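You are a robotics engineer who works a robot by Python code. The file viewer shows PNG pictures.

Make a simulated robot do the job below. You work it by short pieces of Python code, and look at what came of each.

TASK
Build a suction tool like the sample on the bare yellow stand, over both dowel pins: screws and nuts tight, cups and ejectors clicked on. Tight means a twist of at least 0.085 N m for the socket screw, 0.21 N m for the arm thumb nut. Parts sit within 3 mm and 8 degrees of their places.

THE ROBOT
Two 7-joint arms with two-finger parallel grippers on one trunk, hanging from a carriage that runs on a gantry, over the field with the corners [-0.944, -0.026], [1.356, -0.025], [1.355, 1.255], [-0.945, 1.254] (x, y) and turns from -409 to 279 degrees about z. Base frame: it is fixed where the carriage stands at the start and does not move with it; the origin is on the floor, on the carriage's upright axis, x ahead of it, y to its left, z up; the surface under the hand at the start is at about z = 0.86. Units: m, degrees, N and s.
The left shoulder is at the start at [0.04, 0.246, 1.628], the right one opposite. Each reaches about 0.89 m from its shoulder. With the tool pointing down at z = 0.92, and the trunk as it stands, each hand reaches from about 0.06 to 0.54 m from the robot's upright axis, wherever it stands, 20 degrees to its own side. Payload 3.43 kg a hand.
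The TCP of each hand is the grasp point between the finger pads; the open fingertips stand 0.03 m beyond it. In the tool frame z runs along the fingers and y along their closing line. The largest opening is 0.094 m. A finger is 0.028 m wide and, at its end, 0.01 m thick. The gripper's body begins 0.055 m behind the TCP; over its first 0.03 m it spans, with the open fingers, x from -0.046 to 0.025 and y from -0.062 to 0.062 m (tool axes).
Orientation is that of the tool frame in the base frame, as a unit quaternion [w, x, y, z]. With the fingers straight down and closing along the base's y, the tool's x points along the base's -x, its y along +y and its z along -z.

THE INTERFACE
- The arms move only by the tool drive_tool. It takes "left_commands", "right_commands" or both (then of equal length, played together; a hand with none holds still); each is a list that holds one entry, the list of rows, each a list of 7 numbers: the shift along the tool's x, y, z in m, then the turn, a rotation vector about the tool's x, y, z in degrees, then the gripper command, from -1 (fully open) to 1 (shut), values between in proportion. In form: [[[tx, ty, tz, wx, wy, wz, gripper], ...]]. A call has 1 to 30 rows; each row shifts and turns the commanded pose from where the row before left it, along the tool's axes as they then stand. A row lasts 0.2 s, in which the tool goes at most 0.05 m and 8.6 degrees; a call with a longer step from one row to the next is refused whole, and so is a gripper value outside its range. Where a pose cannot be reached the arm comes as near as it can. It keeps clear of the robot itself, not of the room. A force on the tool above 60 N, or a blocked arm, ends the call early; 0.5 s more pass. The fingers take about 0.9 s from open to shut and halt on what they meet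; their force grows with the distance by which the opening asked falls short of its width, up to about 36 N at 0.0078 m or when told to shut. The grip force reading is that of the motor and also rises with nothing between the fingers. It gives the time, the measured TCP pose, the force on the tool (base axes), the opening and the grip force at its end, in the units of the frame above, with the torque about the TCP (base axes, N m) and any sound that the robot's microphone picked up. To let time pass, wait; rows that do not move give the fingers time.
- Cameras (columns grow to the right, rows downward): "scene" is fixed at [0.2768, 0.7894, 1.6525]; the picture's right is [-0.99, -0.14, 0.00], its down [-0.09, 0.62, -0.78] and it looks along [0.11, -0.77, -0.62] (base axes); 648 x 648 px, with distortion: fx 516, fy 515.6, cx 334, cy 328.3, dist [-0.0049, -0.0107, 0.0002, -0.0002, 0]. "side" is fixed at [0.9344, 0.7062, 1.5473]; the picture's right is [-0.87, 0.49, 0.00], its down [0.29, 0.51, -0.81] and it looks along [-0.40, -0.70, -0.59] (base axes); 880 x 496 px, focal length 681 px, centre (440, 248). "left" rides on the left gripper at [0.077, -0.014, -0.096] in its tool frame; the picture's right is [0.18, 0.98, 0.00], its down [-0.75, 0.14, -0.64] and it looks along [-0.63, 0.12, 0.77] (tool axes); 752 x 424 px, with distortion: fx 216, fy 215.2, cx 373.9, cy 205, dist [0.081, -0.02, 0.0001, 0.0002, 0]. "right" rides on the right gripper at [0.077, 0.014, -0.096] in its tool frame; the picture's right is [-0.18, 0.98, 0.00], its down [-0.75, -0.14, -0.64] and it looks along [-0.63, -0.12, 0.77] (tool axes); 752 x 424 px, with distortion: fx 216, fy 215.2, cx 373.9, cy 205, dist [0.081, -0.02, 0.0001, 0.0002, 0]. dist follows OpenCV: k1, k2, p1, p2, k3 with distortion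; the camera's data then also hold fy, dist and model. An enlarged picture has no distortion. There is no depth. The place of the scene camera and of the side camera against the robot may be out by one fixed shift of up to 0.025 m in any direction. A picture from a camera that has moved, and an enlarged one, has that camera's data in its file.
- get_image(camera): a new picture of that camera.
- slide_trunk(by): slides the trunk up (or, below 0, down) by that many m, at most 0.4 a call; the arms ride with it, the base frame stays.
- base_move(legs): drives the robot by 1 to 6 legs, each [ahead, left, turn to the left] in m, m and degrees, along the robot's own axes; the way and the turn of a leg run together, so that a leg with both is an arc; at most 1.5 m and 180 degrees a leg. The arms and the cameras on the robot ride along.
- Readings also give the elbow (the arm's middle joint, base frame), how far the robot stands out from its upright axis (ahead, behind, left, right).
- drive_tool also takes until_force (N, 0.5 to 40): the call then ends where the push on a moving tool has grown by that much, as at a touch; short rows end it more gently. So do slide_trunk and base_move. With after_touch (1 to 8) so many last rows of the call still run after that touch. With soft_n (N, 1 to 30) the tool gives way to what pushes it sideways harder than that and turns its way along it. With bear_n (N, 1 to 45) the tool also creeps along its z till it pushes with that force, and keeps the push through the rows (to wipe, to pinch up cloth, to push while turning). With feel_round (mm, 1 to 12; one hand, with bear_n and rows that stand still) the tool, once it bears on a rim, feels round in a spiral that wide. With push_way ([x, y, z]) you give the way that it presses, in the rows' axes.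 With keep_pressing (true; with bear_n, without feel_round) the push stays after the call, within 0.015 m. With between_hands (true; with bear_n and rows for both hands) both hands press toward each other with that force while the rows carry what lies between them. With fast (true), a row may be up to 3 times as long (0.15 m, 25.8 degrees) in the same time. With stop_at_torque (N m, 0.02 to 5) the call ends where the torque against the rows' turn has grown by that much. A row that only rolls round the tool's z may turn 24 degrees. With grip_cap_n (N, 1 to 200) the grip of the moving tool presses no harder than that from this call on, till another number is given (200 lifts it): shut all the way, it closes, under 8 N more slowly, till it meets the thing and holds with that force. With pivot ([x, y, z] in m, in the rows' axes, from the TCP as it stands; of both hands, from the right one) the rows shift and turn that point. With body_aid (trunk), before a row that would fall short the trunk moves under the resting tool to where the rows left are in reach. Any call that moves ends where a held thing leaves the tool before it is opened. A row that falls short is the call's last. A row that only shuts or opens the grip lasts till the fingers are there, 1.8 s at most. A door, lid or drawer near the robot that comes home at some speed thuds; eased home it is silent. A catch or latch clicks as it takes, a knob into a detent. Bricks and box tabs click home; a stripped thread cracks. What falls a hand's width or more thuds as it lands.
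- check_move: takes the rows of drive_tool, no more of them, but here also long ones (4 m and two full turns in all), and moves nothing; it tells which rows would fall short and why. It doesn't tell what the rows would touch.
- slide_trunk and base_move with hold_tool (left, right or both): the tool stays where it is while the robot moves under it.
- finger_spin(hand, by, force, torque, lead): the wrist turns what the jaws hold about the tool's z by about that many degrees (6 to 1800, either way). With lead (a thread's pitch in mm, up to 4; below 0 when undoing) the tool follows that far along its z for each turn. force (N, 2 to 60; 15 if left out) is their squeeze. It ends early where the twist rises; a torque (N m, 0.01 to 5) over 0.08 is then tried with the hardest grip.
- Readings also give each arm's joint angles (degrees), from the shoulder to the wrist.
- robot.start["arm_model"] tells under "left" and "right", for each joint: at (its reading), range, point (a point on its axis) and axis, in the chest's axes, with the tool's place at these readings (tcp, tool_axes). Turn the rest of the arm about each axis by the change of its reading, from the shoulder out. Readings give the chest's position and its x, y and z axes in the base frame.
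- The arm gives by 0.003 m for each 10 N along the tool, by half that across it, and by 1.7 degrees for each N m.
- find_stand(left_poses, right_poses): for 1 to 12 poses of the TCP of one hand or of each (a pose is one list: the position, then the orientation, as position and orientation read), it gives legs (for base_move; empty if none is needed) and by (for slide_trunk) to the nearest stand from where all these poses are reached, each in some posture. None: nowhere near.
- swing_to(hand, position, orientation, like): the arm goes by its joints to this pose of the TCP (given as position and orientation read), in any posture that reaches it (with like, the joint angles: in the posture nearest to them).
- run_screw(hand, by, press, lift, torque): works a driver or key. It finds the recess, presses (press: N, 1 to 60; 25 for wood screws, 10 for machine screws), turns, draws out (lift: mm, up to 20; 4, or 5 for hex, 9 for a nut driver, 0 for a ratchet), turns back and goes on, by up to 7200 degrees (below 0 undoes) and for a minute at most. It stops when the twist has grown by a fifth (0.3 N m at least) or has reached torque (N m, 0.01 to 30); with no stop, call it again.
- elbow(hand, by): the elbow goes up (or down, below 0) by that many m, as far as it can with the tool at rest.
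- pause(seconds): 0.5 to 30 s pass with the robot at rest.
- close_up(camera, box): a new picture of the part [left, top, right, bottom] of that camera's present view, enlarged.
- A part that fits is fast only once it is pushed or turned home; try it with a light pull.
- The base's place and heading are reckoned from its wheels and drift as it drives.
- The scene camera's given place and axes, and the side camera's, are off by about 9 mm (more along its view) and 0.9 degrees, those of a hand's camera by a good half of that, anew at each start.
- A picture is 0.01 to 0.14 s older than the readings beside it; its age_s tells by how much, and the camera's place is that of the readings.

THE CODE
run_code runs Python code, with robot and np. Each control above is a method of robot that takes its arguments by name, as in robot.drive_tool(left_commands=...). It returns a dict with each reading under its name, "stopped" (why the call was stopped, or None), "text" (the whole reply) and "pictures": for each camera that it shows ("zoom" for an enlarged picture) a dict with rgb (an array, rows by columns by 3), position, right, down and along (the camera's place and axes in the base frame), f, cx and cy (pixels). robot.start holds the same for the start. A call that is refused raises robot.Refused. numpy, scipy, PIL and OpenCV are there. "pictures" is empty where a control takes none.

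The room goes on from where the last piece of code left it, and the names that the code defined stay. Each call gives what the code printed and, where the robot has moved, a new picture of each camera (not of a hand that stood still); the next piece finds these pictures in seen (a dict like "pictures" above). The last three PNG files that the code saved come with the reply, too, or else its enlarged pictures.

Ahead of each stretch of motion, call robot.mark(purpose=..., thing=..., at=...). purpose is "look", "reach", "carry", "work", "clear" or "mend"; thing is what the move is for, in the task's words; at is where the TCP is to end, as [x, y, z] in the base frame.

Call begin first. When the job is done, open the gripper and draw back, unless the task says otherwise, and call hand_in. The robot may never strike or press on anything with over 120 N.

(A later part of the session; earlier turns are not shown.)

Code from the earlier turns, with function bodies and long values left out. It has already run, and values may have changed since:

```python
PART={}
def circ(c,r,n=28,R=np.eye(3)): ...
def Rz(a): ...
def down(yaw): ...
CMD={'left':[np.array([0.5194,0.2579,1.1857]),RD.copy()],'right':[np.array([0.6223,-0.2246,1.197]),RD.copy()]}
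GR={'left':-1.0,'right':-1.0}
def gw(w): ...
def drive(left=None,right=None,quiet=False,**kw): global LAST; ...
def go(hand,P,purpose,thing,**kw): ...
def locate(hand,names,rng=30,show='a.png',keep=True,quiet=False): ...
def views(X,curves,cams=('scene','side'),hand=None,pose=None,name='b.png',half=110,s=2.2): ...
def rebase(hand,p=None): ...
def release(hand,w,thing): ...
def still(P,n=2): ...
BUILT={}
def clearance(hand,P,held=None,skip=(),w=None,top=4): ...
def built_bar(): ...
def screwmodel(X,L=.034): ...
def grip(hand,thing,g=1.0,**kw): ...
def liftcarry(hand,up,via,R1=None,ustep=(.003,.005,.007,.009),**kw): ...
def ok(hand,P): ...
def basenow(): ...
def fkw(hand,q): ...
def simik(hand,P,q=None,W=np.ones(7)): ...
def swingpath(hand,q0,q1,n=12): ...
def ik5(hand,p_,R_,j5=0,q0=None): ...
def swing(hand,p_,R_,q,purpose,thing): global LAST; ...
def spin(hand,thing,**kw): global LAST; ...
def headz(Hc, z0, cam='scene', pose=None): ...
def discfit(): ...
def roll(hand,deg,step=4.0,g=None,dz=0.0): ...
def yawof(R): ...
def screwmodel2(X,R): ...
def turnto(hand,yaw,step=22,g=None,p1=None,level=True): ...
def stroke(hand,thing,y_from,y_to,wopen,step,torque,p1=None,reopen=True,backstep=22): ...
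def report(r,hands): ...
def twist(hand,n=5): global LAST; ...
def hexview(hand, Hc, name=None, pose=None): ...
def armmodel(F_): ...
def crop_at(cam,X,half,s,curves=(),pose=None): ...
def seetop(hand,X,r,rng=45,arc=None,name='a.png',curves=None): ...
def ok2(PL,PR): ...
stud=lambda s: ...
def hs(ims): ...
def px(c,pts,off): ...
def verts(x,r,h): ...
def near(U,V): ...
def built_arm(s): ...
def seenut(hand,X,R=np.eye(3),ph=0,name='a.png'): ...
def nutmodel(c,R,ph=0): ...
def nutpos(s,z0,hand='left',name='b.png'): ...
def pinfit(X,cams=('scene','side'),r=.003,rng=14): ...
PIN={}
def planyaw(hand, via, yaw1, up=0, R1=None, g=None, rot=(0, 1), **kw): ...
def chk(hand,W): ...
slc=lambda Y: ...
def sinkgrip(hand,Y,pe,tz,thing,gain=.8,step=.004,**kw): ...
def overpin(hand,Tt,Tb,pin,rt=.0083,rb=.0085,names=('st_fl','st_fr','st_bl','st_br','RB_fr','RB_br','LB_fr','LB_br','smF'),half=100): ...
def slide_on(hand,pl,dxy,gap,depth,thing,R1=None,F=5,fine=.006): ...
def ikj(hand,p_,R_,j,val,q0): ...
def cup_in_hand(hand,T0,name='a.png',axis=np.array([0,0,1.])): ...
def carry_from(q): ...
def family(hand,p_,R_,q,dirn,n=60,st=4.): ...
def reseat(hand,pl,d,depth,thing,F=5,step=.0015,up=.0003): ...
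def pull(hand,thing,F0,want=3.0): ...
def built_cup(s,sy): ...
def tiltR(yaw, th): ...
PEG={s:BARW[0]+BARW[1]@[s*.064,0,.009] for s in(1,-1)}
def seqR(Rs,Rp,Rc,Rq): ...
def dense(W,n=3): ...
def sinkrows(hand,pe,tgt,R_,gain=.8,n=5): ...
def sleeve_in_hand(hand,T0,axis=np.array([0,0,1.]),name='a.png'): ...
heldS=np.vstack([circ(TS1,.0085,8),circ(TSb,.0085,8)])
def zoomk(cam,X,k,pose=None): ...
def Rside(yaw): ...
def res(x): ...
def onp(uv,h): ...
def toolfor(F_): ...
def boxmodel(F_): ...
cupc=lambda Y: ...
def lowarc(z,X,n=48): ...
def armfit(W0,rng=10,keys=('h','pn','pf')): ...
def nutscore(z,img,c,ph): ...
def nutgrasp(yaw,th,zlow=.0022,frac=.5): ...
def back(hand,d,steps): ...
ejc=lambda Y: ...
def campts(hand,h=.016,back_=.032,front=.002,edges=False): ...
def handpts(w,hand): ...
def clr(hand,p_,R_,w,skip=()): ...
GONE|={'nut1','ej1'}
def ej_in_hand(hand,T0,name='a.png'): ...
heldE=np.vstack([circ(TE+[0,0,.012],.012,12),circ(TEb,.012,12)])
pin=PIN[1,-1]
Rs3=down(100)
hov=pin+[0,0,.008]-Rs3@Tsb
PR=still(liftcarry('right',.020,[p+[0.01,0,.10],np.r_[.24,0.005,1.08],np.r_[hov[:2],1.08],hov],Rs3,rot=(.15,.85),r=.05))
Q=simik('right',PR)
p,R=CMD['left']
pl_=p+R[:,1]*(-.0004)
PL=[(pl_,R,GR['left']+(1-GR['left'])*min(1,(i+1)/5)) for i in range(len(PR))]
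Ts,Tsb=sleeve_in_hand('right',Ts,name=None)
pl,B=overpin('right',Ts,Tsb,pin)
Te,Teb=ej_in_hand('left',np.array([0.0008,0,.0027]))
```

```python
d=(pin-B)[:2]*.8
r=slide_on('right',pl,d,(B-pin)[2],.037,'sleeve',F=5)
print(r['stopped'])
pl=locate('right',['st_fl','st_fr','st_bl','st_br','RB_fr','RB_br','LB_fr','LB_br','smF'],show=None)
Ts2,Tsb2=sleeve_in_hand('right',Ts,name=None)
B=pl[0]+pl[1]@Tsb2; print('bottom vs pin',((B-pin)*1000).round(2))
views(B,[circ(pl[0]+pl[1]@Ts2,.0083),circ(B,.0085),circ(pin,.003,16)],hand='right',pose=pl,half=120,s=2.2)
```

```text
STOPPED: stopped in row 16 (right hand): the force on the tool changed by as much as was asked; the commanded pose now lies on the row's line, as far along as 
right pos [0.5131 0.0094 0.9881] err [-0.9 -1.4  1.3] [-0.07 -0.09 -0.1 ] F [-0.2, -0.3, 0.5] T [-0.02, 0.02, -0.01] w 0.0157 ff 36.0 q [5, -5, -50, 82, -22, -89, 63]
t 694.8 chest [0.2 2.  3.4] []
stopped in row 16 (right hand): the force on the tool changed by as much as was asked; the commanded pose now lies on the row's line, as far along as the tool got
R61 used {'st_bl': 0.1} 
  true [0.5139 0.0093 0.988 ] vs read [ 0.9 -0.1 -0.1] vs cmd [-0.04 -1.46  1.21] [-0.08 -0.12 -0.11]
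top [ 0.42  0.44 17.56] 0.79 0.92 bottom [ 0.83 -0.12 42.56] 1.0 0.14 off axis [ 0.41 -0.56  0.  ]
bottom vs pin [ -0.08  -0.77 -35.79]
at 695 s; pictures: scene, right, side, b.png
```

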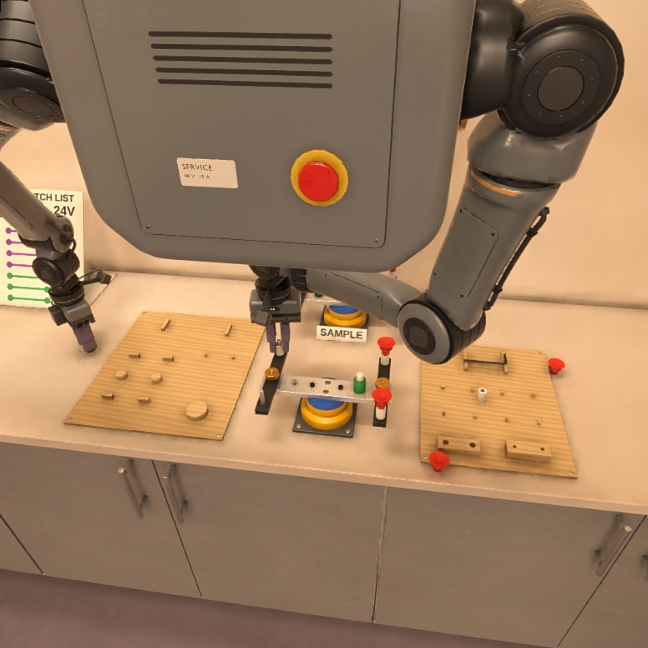

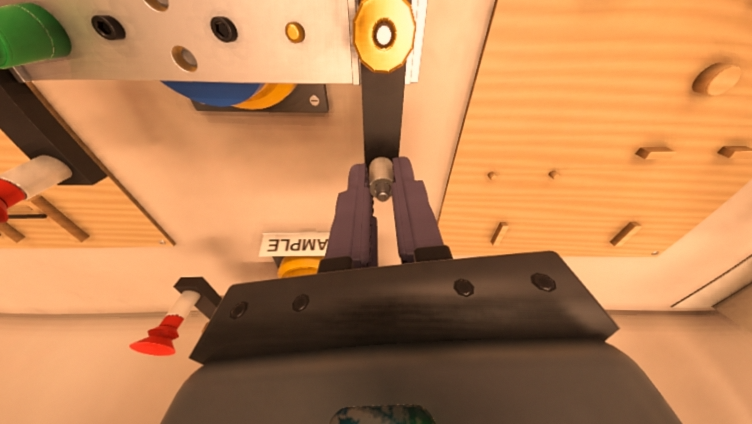

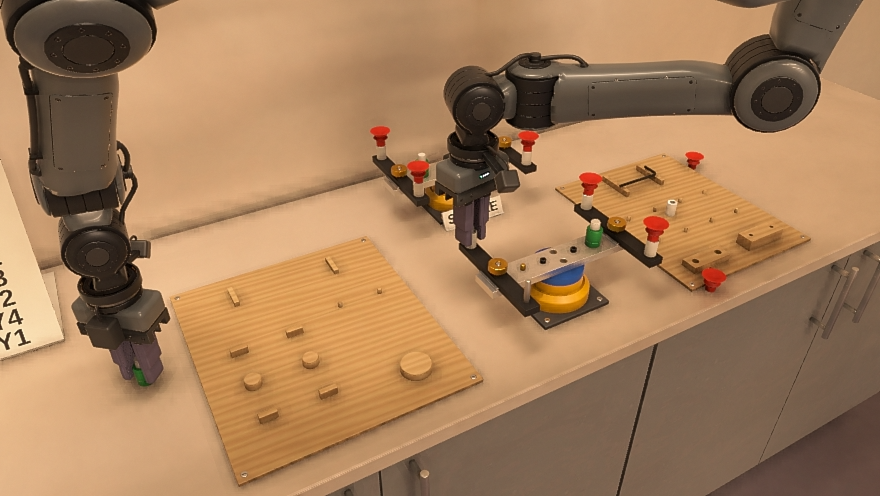

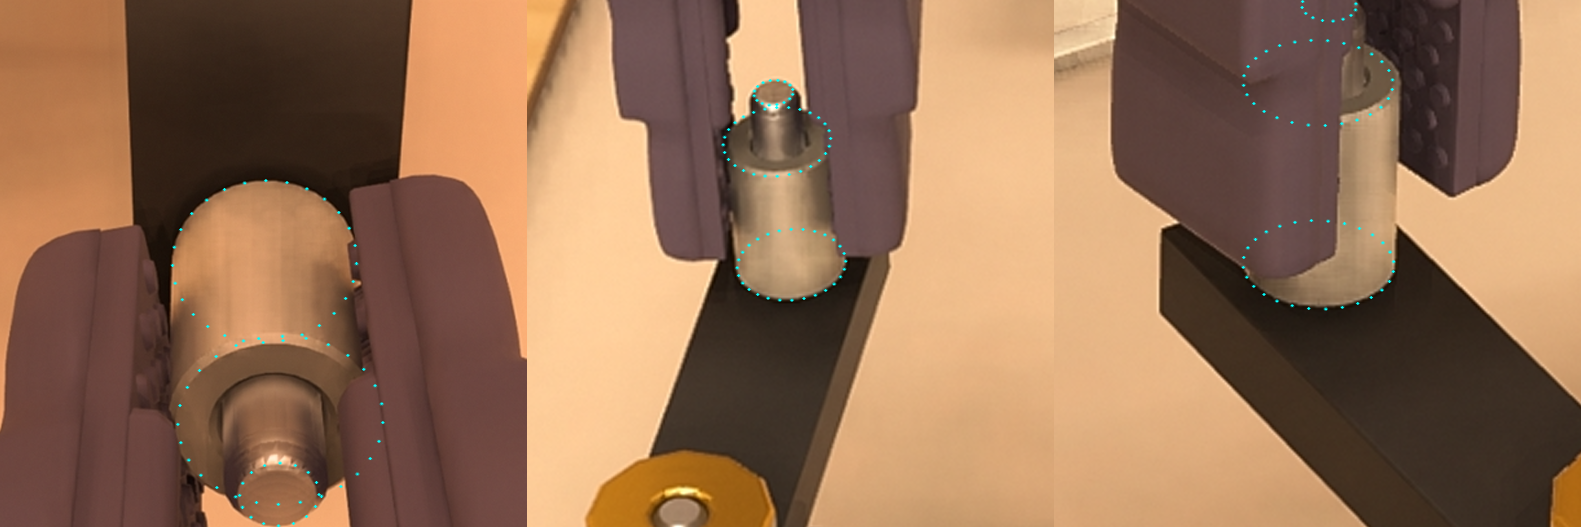

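```python
BUILT['sl1-1']=('c',PIN[1,-1]-[0,0,.0115],.0085,.025)
print(BUILT['sl-1-1'],PIN[-1,-1])
S4=PART['sl4']
for yw in (70,90,110):
    Rw=down(yw); print('yaw',yw)
    chk('right',[([.514,.011,1.07],Rw),([.2,.01,1.07],Rw),(S4+[0,0,.017],Rw),([.2,.1,1.08],Rw),([.514,.155,1.08],Rw),([.514,.155,.985],Rw)])
```

```text
('c', array([0.2968781 , 0.01117641, 0.96985881]), 0.0085, 0.025) [0.29716895 0.01139148 0.98114088]
yaw 70
every row is in reach
yaw 90
every row is in reach
yaw 110
right hand would fall short: row 5, 6 (row 5: joint 5, 7 at its end (1 is at the shoulder); short by 0.217 m and 1.0 degrees; another posture of the arm reaches the last pose; with body_aid the robot looks for a place from which the rows are in reach)
at 695 s; pictures: scene, side
```

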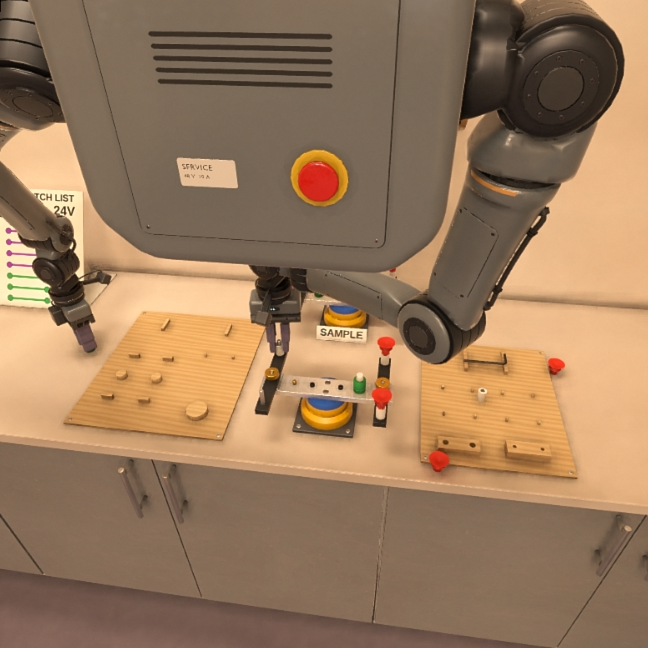

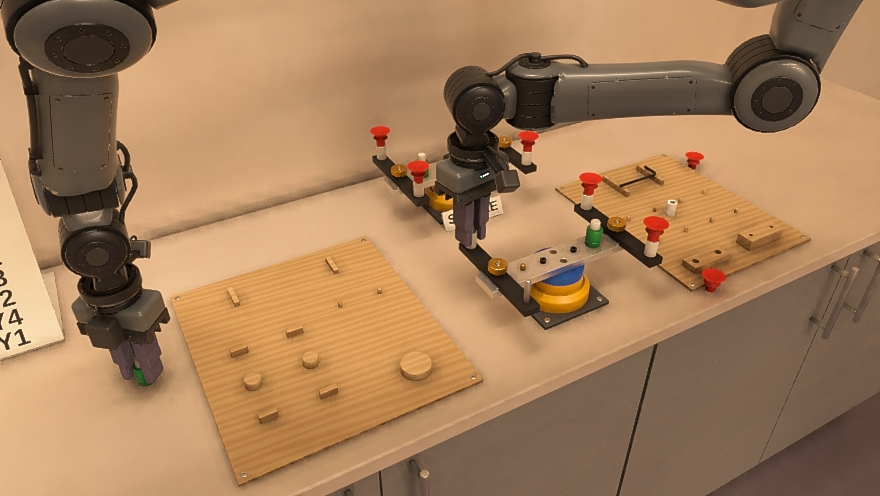

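```python
release('right',.027,'sleeve')
rebase('right')
p,R=CMD['right']; Rs4=down(80)
h4=S4+[0,0,.017+.024]
PR=still(liftcarry('right',.030,[np.r_[p[:2],1.065],np.r_[.22,.01,1.065],np.r_[h4[:2],1.0],h4],Rs4,rot=(.15,.85),r=.05,ustep=(.005,.010,.015)))
peg=PEG[1]; Rp2=down(-160); hv=peg+[0,0,.008]-Rp2@Teb
p,R=CMD['left']
PL=still(liftcarry('left',.015,[p+[-.01,.005,.08],np.r_[.70,.06,1.045],np.r_[hv[:2],1.045],hv],Rp2,rot=(.15,.85),r=.04))
print(len(PL),len(PR),hv)
clearance('right',PR,top=6); clearance('left',PL,held=heldE,top=6)
ok2(PL,PR)
print(simik('left',PL).round(0)[::4]); print(simik('right',PR).round(0)[::4])
```

```text
right pos [0.5131 0.0094 0.988 ] err [-0.9 -1.4  1.2] [-0.07 -0.09 -0.1 ] F [0.06, 0.34, 0.21] T [0.04, 0.01, 0.02] w 0.0267 ff 0.1 q [5, -5, -50, 82, -22, -89, 63]
t 695.5 chest [0.1 2.  3.4] []
23 20 [0.47045217 0.08346196 0.9937536 ]
20 rows; clearance mm: [('sl1-1', np.float64(4.1), 0), ('apin1-1', np.float64(8.5), 0), ('sl4', np.float64(12.1), 17), ('myarm1', np.float64(15.4), 0), ('mycup-1-1', np.float64(34.9), 10), ('RB', np.float64(36.9), 17)]
23 rows; clearance mm: [('table', np.float64(1.3), 0), ('peg1', np.float64(9.8), 20), ('nut1b', np.float64(13.2), 20), ('mybar', np.float64(17.0), 20), ('myarm1', np.float64(19.2), 20), ('stud1', np.float64(22.9), 20)]
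23 every row is in reach
[[  44.   59.  -99.   56.  -36.    5. -128.]
 [  48.   68.  -97.   71.  -41.   -0. -126.]
 [  50.   75.  -97.  104.  -47.  -19. -115.]
 [  50.   64.  -98.  123.  -59.  -37.  -99.]
 [  51.   33.  -99.  120.  -78.  -43.  -75.]
 [  47.   21. -102.  105.  -73.  -46.  -78.]]
[[   5.   -5.  -49.   83.  -23.  -90.   62.]
 [   1.   -7.  -45.   95.  -25. -101.   59.]
 [ -15.    0.  -23.  116.  -26. -103.   45.]
 [ -23.   -6.    7.  120.  -24.  -97.   22.]
 [ -20.   -3.   18.  101.  -23.  -81.   15.]]
at 696 s; pictures: scene, right, side
```

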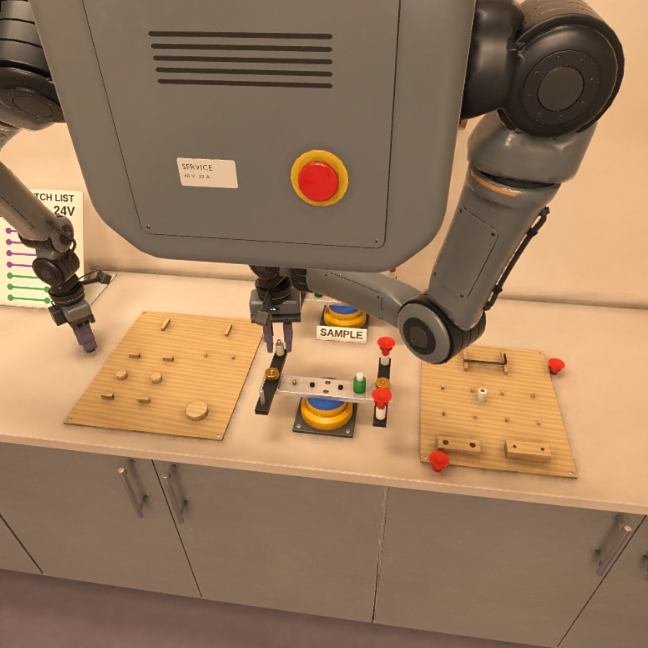

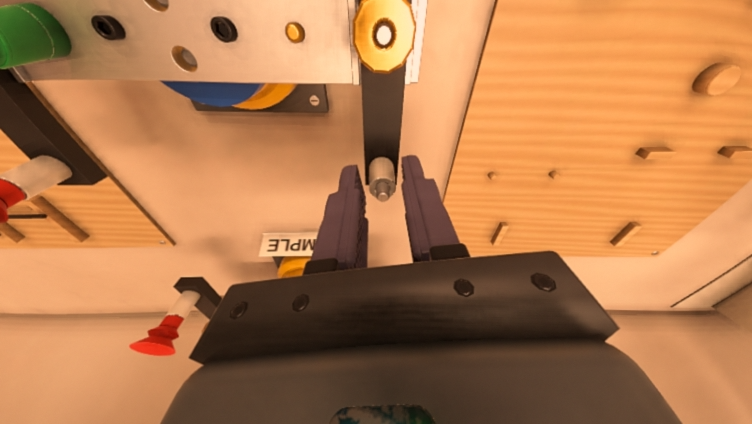

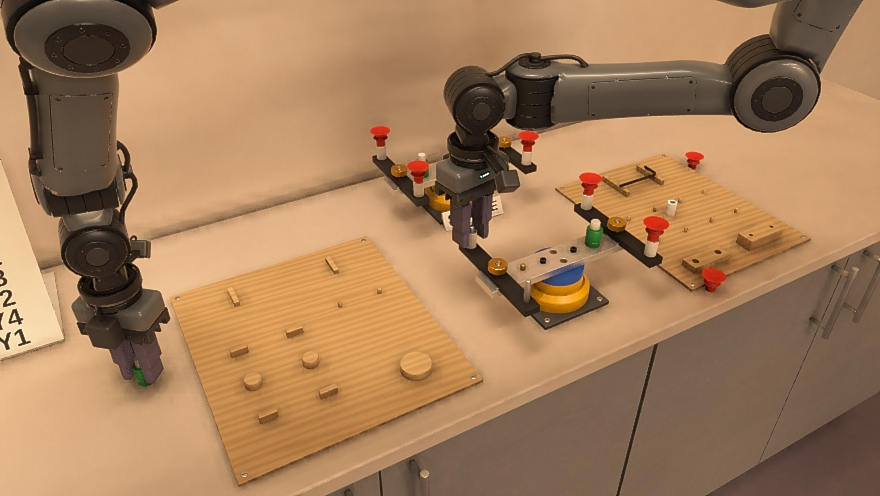

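```python
print(clr('left',hv-[0,0,.0185],Rp2,.034), clr('left',hv-[0,0,.0185],Rp2,.023))
robot.mark(purpose='carry',thing='ejector (left); right reaches for the last sleeve',at=[round(float(x),4) for x in PL[-1][0]])
drive(left=PL,right=PR)
Te,Teb=ej_in_hand('left',Te-[0,0,.0005],name=None)
pl,B=overpin('left',Te,Teb,peg,rt=.007,rb=.012)
Y,pe=seetop('right',S4,.0083,rng=45,curves=slc)
```

```text
[(9.0, 'myarm1'), (11.7, 'nut1b'), (12.2, 'mybar')] [(8.2, 'peg1'), (10.9, 'myarm1'), (11.6, 'nut1b')]
left pos [0.4704 0.0841 0.9892] err [-0.1  0.6 -4.6] [-0.36  0.05  0.11] F [-0.29, -0.32, -0.33] T [0.03, -0.01, 0.0] w 0.0223 ff 35.9 q [55, 18, -113, 106, -66, -41, -73]
right pos [0.0949 0.0107 0.9323] err [1.3 0.5 0.1] [ 0.06 -0.25  0.26] F [-0.46, 0.54, -0.14] T [-0.01, -0.02, 0.02] w 0.0267 ff 0.0 q [-20, -2, 17, 99, -21, -79, 14]
t 700.2 chest [-2.1 -0.1  3.1] []
tip [ 1.28 -0.08  3.2 ] 1.0 0.36 bottom [ 0.98  0.05 43.7 ] 1.0 0.73
L62 used {'st_fl': 0.4, 'st_fr': 0.2, 'st_bl': 0.8, 'LB_fr': 0.2, 'LB_br': 0.2} 
  true [0.4706 0.0843 0.9893] vs read [0.2 0.2 0.1] vs cmd [ 0.11  0.82 -4.42] [-0.28  0.11  0.06]
bottom vs pin [0.17 0.73 3.58]
top vs model [-0.43 -0.62  0.  ] vs tcp [ -1.27  -0.81 -41.17] 1.0 1.65 | est-cmd [0.83 0.19 0.17] [ 0.05 -0.02  0.18]
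at 700 s; pictures: scene, right, left, side, b.png, a.png
```

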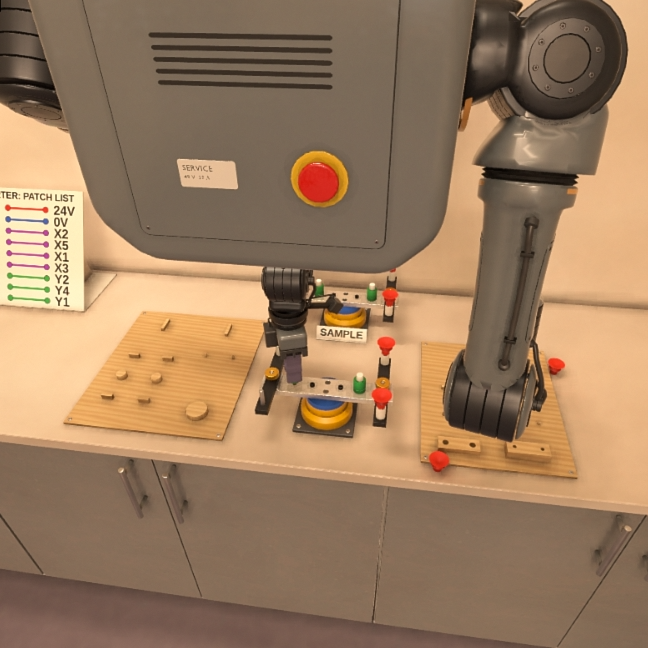

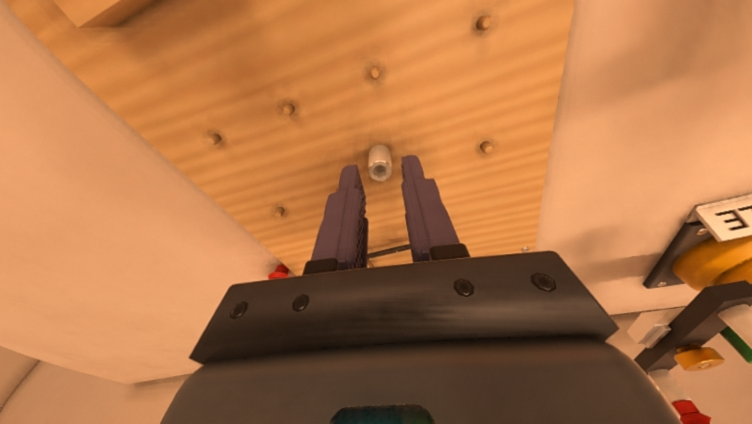

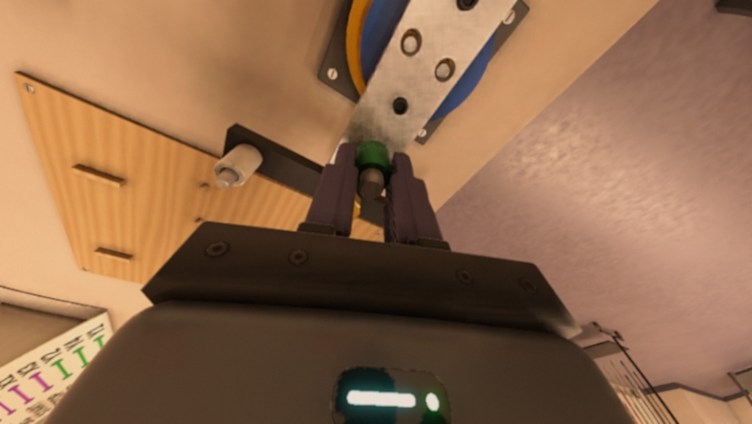

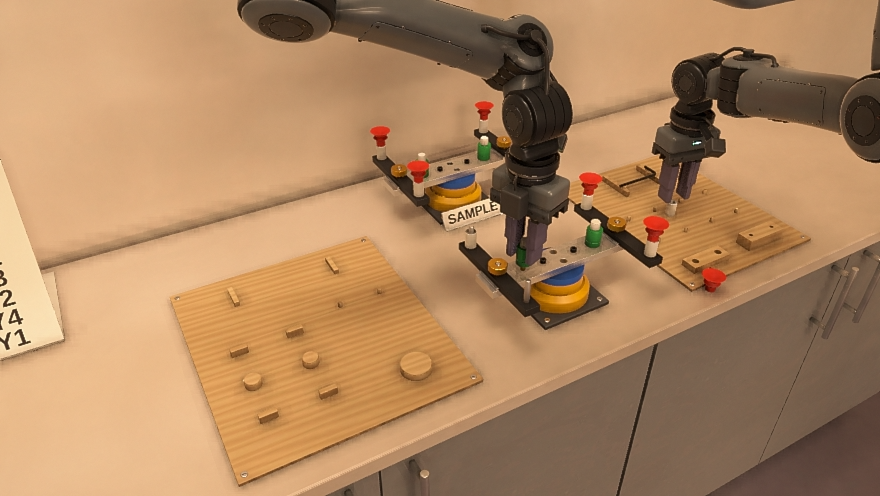

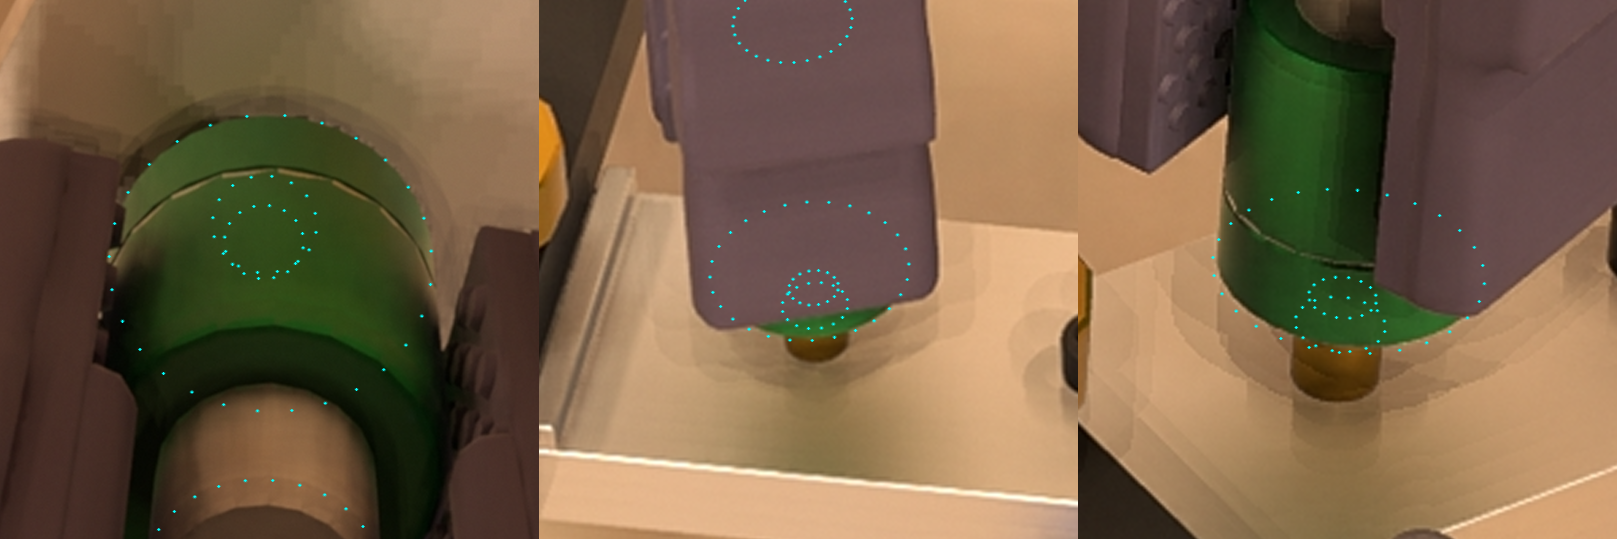

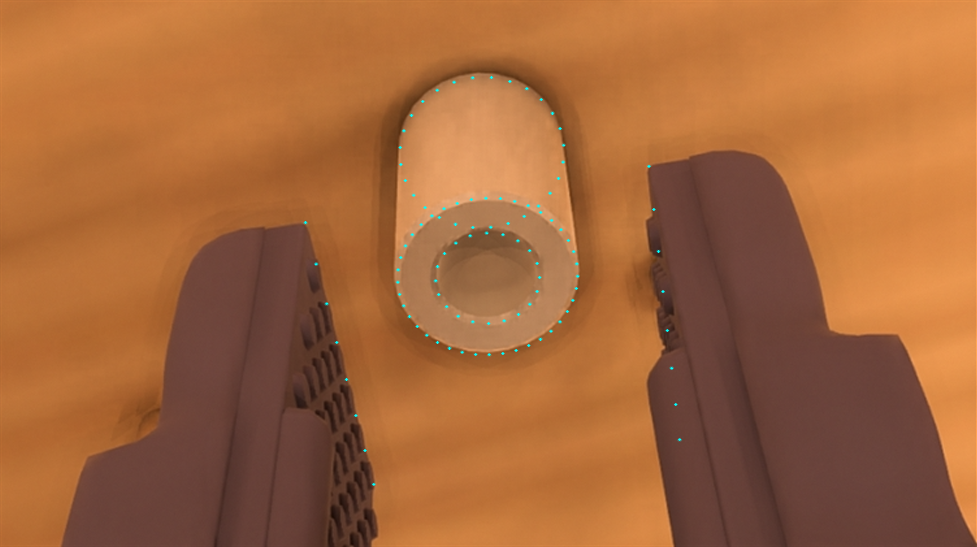

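```python
d=(peg-B)[:2]*.75
r=slide_on('left',pl,d,(B-peg)[2],.0105,'ejector',F=6,fine=.02)
print(r['stopped'])
pl=locate('left',['st_fl','st_fr','st_bl','st_br','RB_fr','RB_br','LB_fr','LB_br','smF'],show=None)
Te2,Teb2=ej_in_hand('left',Te-[0,0,.0005],name=None)
B=pl[0]+pl[1]@Teb2; print('bottom vs peg',((B-peg)*1000).round(2))
views(B,[circ(pl[0]+pl[1]@Te2,.007),circ(B,.012),circ(peg,.003,16)],hand='left',pose=pl,half=120,s=2.2)
```

```text
left pos [0.4711 0.0845 0.9782] err [0.7 0.7 3. ] [-0.36  0.05  0.11] F [-0.2, -0.6, -0.7] T [-0.02, -0.01, 0.0] w 0.0223 ff 36.0 q [54, 18, -114, 104, -64, -42, -76]
t 702.5 chest [-2.  -0.1  3.1] []
None
L63 used {'st_fl': 0.4, 'st_fr': 0.3, 'st_bl': 1.3, 'LB_fr': 0.1, 'LB_br': 0.2} 
  true [0.4707 0.0841 0.9786] vs read [-0.4 -0.4  0.4] vs cmd [0.27 0.39 3.39] [-0.31  0.11  0.04]
tip [ 1.24 -0.1   3.2 ] 1.0 1.01 bottom [ 0.85  0.09 43.7 ] 0.93 0.56
bottom vs peg [ 0.42  0.63 -7.11]
at 702 s; pictures: scene, left, side, b.png
```

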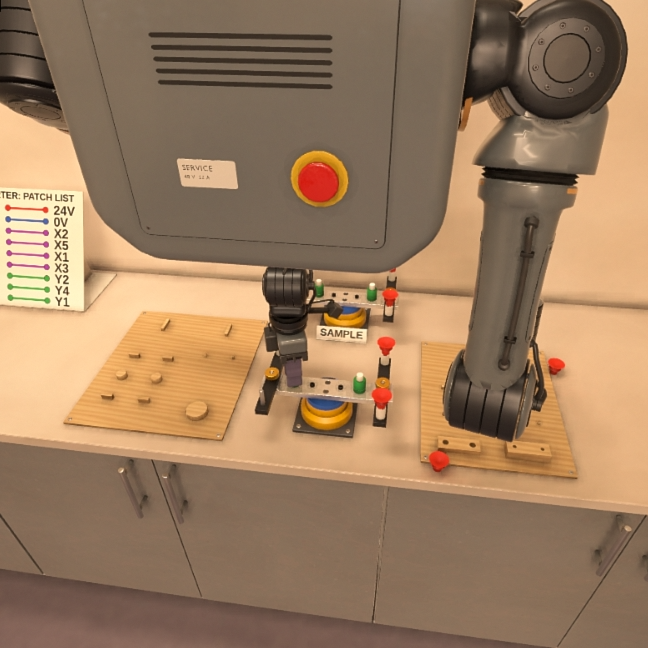

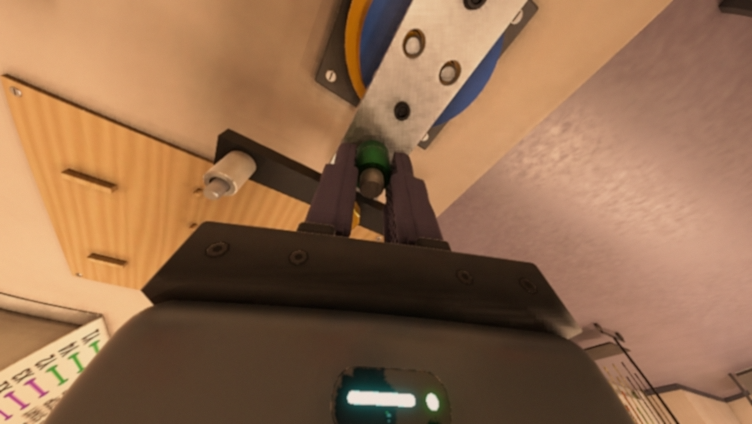

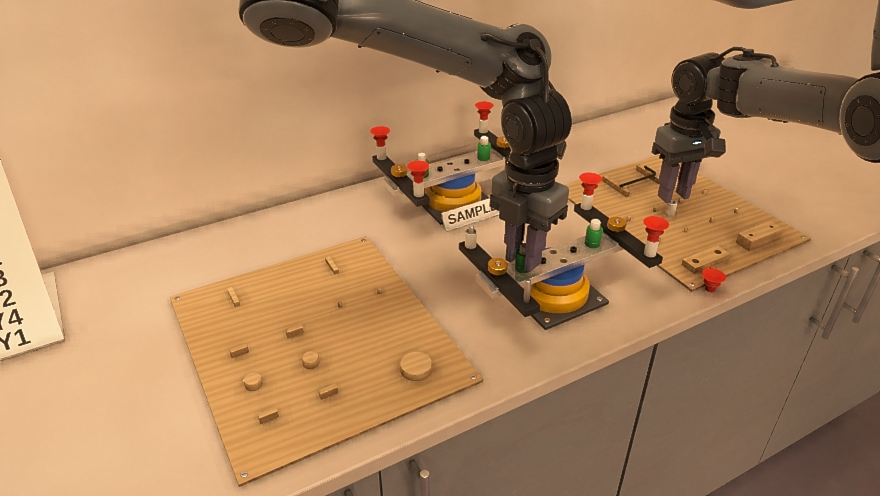

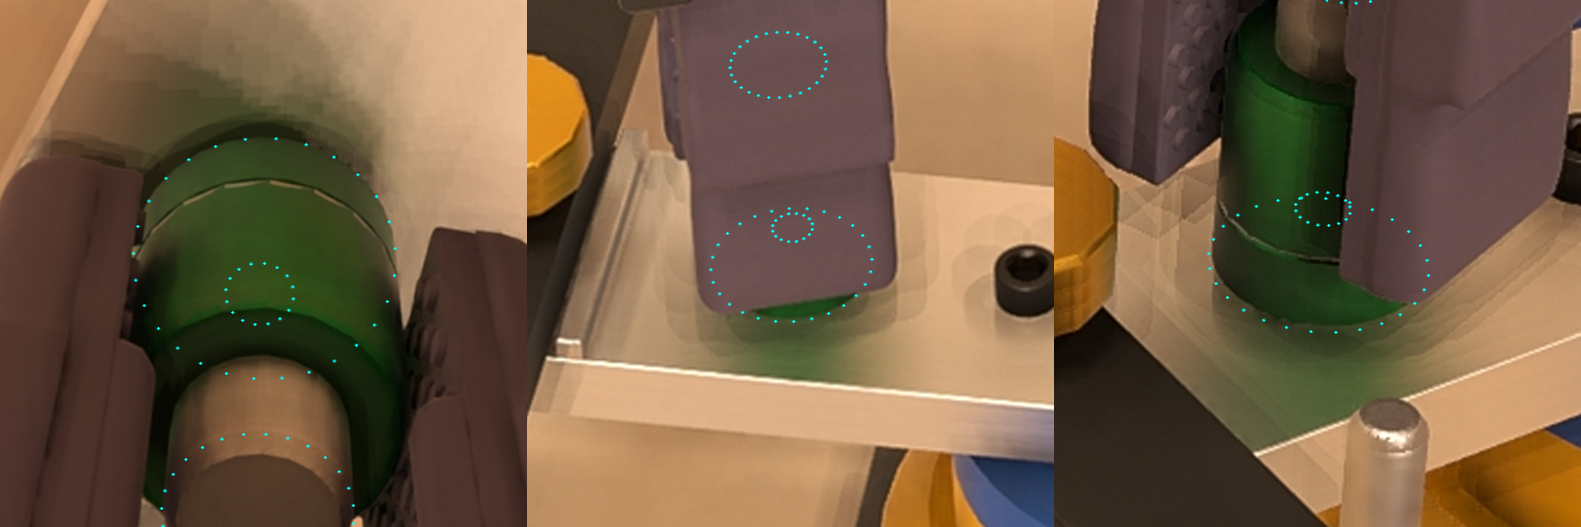

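```python
p,R=CMD['left']; g=GR['left']
P=[(p-[0,0,.001*i],R,g) for i in range(1,7)]
r=go('left',P,'work','ejector',until_force=8)
print(r['text'][-400:])
pl=locate('left',['st_fl','st_fr','st_bl','st_br','RB_fr','RB_br','LB_fr','LB_br','smF'],show=None)
Te2,Teb2=ej_in_hand('left',Te-[0,0,.0005],name=None)
B=pl[0]+pl[1]@Teb2; print('bottom vs peg',((B-peg)*1000).round(2))
```

```text
STOPPED: stopped in row 5 (left hand): the force on the tool changed by as much as was asked; the commanded pose now lies on the row's line, as far along as th
left pos [0.4709 0.0844 0.9772] err [0.5 0.6 8. ] [-0.25  0.07  0.11] F [-0.1, -0.6, 1.4] T [0.03, -0.05, -0.02] w 0.0223 ff 35.6 q [54, 18, -114, 104, -63, -41, -76]
t 704.0 chest [-2.1  0.   3. ] ['heard: snap']
 (down, up): [-0.699, 0.082]
robot x, y, heading: [0.4127, 0.3014, -89.8]
stands out: [0.379, 0.114, 0.39, 0.371]
chest position: [0.4113, 0.3024, 1.5462]
chest axes: [[-0.0011, -1.0, 0.0], [1.0, -0.0011, 0.0], [0.0, 0.0, 1.0]]
heard: snap
stopped in row 5 (left hand): the force on the tool changed by as much as was asked; the commanded pose now lies on the row's line, as far along as the tool got
L64 used {'st_fl': 1.0, 'st_fr': 0.1, 'st_bl': 0.6, 'LB_fr': 0.2, 'LB_br': 0.0} 
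  true [0.4708 0.0836 0.977 ] vs read [-0.1 -0.8 -0.2] vs cmd [ 0.32 -0.11  7.77] [-0.23  0.09 -0.01]
tip [ 1.21 -0.09  3.2 ] 1.0 1.25 bottom [ 1.18  0.23 43.7 ] 0.93 1.02
bottom vs peg [ 0.12  0.21 -8.73]
at 704 s; pictures: scene, side, 1318_zoom.png, 1319_zoom.png, 1320_zoom.png
```

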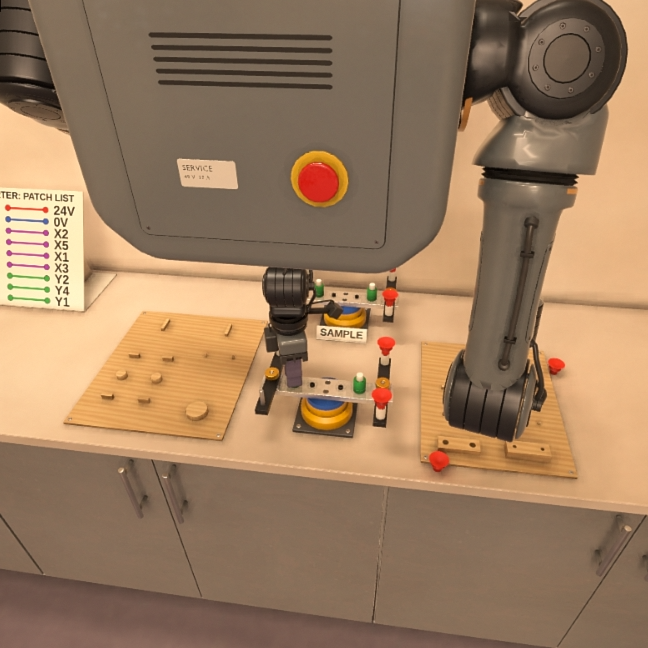

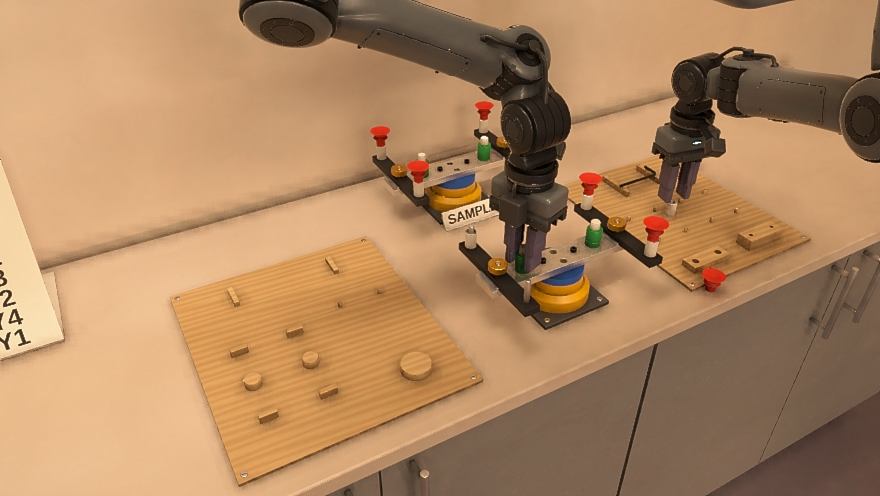

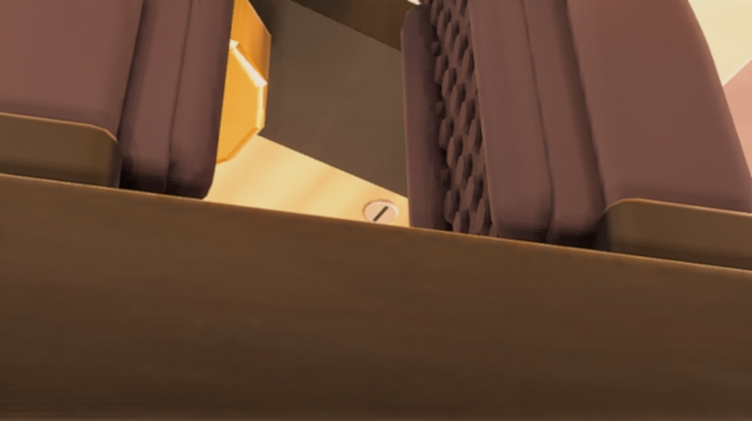

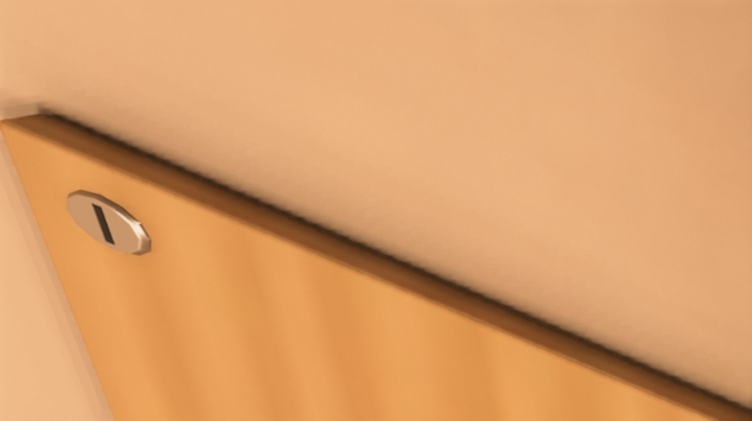

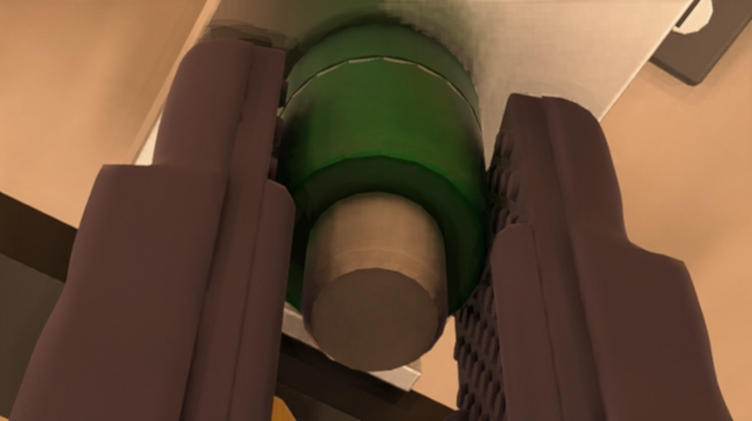

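```python
rebase('left')
r=pull('left','ejector',1.4,3.5)
print(r['text'][:600])
```

```text
left pos [0.4709 0.0844 0.9772] err [ 0.   0.  -1.5] [-0.36  0.05  0.11] F [-0.73, -2.95, -6.82] T [0.05, -0.03, -0.01] w 0.0223 ff 35.8 q [54, 18, -114, 104, -63, -42, -76]
t 704.8 chest [-2.1 -0.2  3. ] []
asked up 1.47 rose 0.0
time_s: 704.8
left_position: [0.4703, 0.085, 0.9772]
left_orientation: [-0.001, -0.174, 0.985, -0.003]
left_wrist_force: [0.1, -3.2, -6.4]
left_mean force: [-0.73, -2.95, -6.82]
left_torque: [0.05, -0.03, -0.01]
left_grip_width: 0.0223
left_finger_force: 35.8
left_joint angles: [54.3, 17.5, -113.8, 104.2, -63.4, -41.5, -75.8]
left_elbow: [0.7337, -0.0029, 1.3419]
right_position: [0.0941, 0.0117, 0.9325]
right_orientation: [0.001, 0.765, 0.644, 0.002]
right_wrist_force: [0.0, -0.7, -0.6]
right_mean force: [-0.01, -0.05, -0.13]
right_torque: [-0.02, 0.03, -0.02]
right_grip_width: 0.0267
right_fi
at 705 s; pictures: scene, side
```

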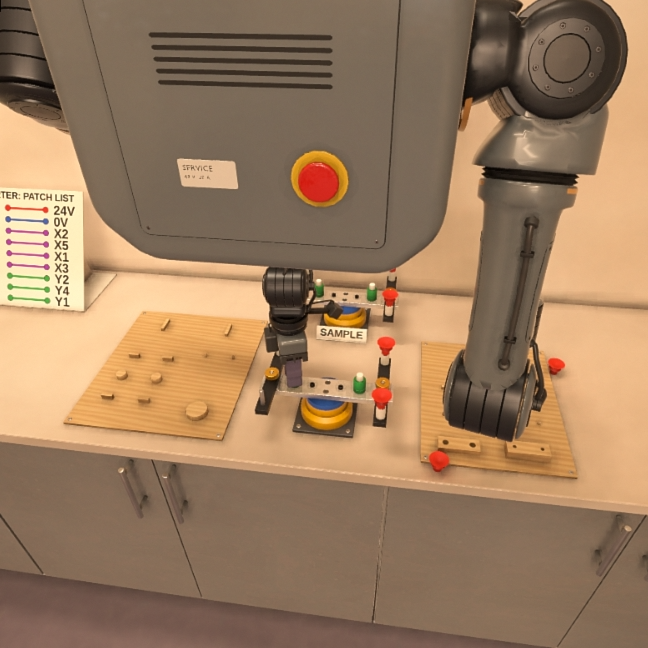

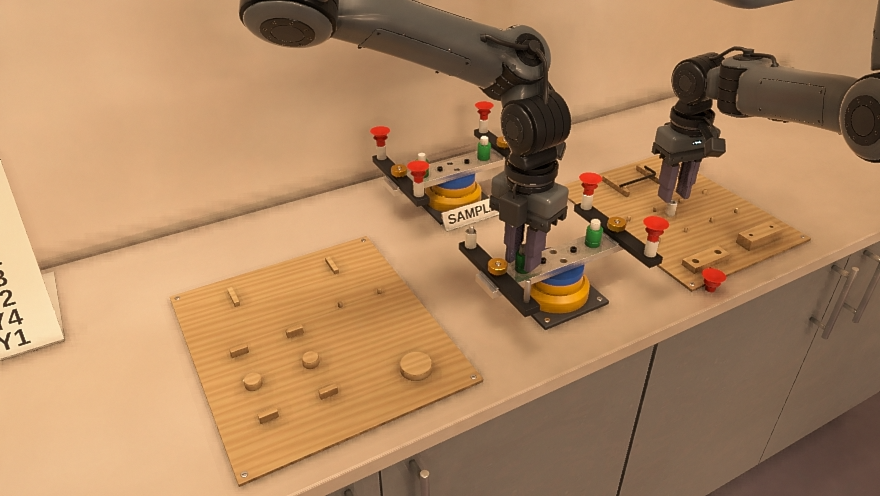

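```python
print(BUILT['ej-1'],BUILT['ejt-1'])
for k in('ej','ejt'):
    o=BUILT[k+'-1']; BUILT[k+'1']=(o[0],np.r_[peg[:2],o[1][2]],*o[2:])
Y,pe=seetop('right',Y,.0083,rng=20,curves=slc,name=None)
PR=sinkrows('right',pe,Y+[0,0,.017],Rs4,gain=.75,n=5)
p,R=CMD['left']; PL=[(p-[0,0,.0012],R,gw(.034))]*5
if ok2(PL,PR):
    robot.mark(purpose='reach',thing='sleeve (right); left lets go of the ejector',at=[round(float(x),4) for x in PR[-1][0]])
    drive(left=PL,right=PR)
    Y,pe=seetop('right',Y,.0083,rng=25,curves=slc)
    ts=pe[1].T@(Y-pe[0]); print(ts*1000)
```

```text
('c', array([0.34136787, 0.08314331, 0.96190864]), 0.012, 0.028) ('c', array([0.34136787, 0.08314331, 0.97390864]), 0.007, 0.012)
top vs model [-0.1  0.4  0. ] vs tcp [ -1.26  -0.27 -41.37] 1.0 1.66 | est-cmd [0.72 0.04 0.37] [ 0.04 -0.02  0.17]
5 every row is in reach
left pos [0.47   0.0853 0.9786] err [-0.9  0.9  1.1] [-0.36  0.05  0.11] F [-1.4, 0.4, 0.2] T [-0.02, 0.0, -0.03] w 0.0343 ff 0.0 q [54, 17, -114, 104, -64, -42, -75]
right pos [0.0952 0.009  0.9071] err [ 1.9 -1.  -1.1] [ 0.1  -0.27  0.43] F [0.4, 0.6, 0.1] T [0.0, -0.02, 0.0] w 0.0267 ff 0.1 q [-19, 0, 15, 94, -19, -75, 15]
t 706.3 chest [-2.1  0.   3.1] []
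top vs model [ 0.92 -0.45  0.  ] vs tcp [ -0.74   0.17 -16.11] 0.9 0.61 | est-cmd [ 1.34 -0.68 -0.89] [ 0.09 -0.07  0.3 ]
[ 0.01983914 -0.76806918 16.11196113]
at 706 s; pictures: scene, right, left, side, a.png
```

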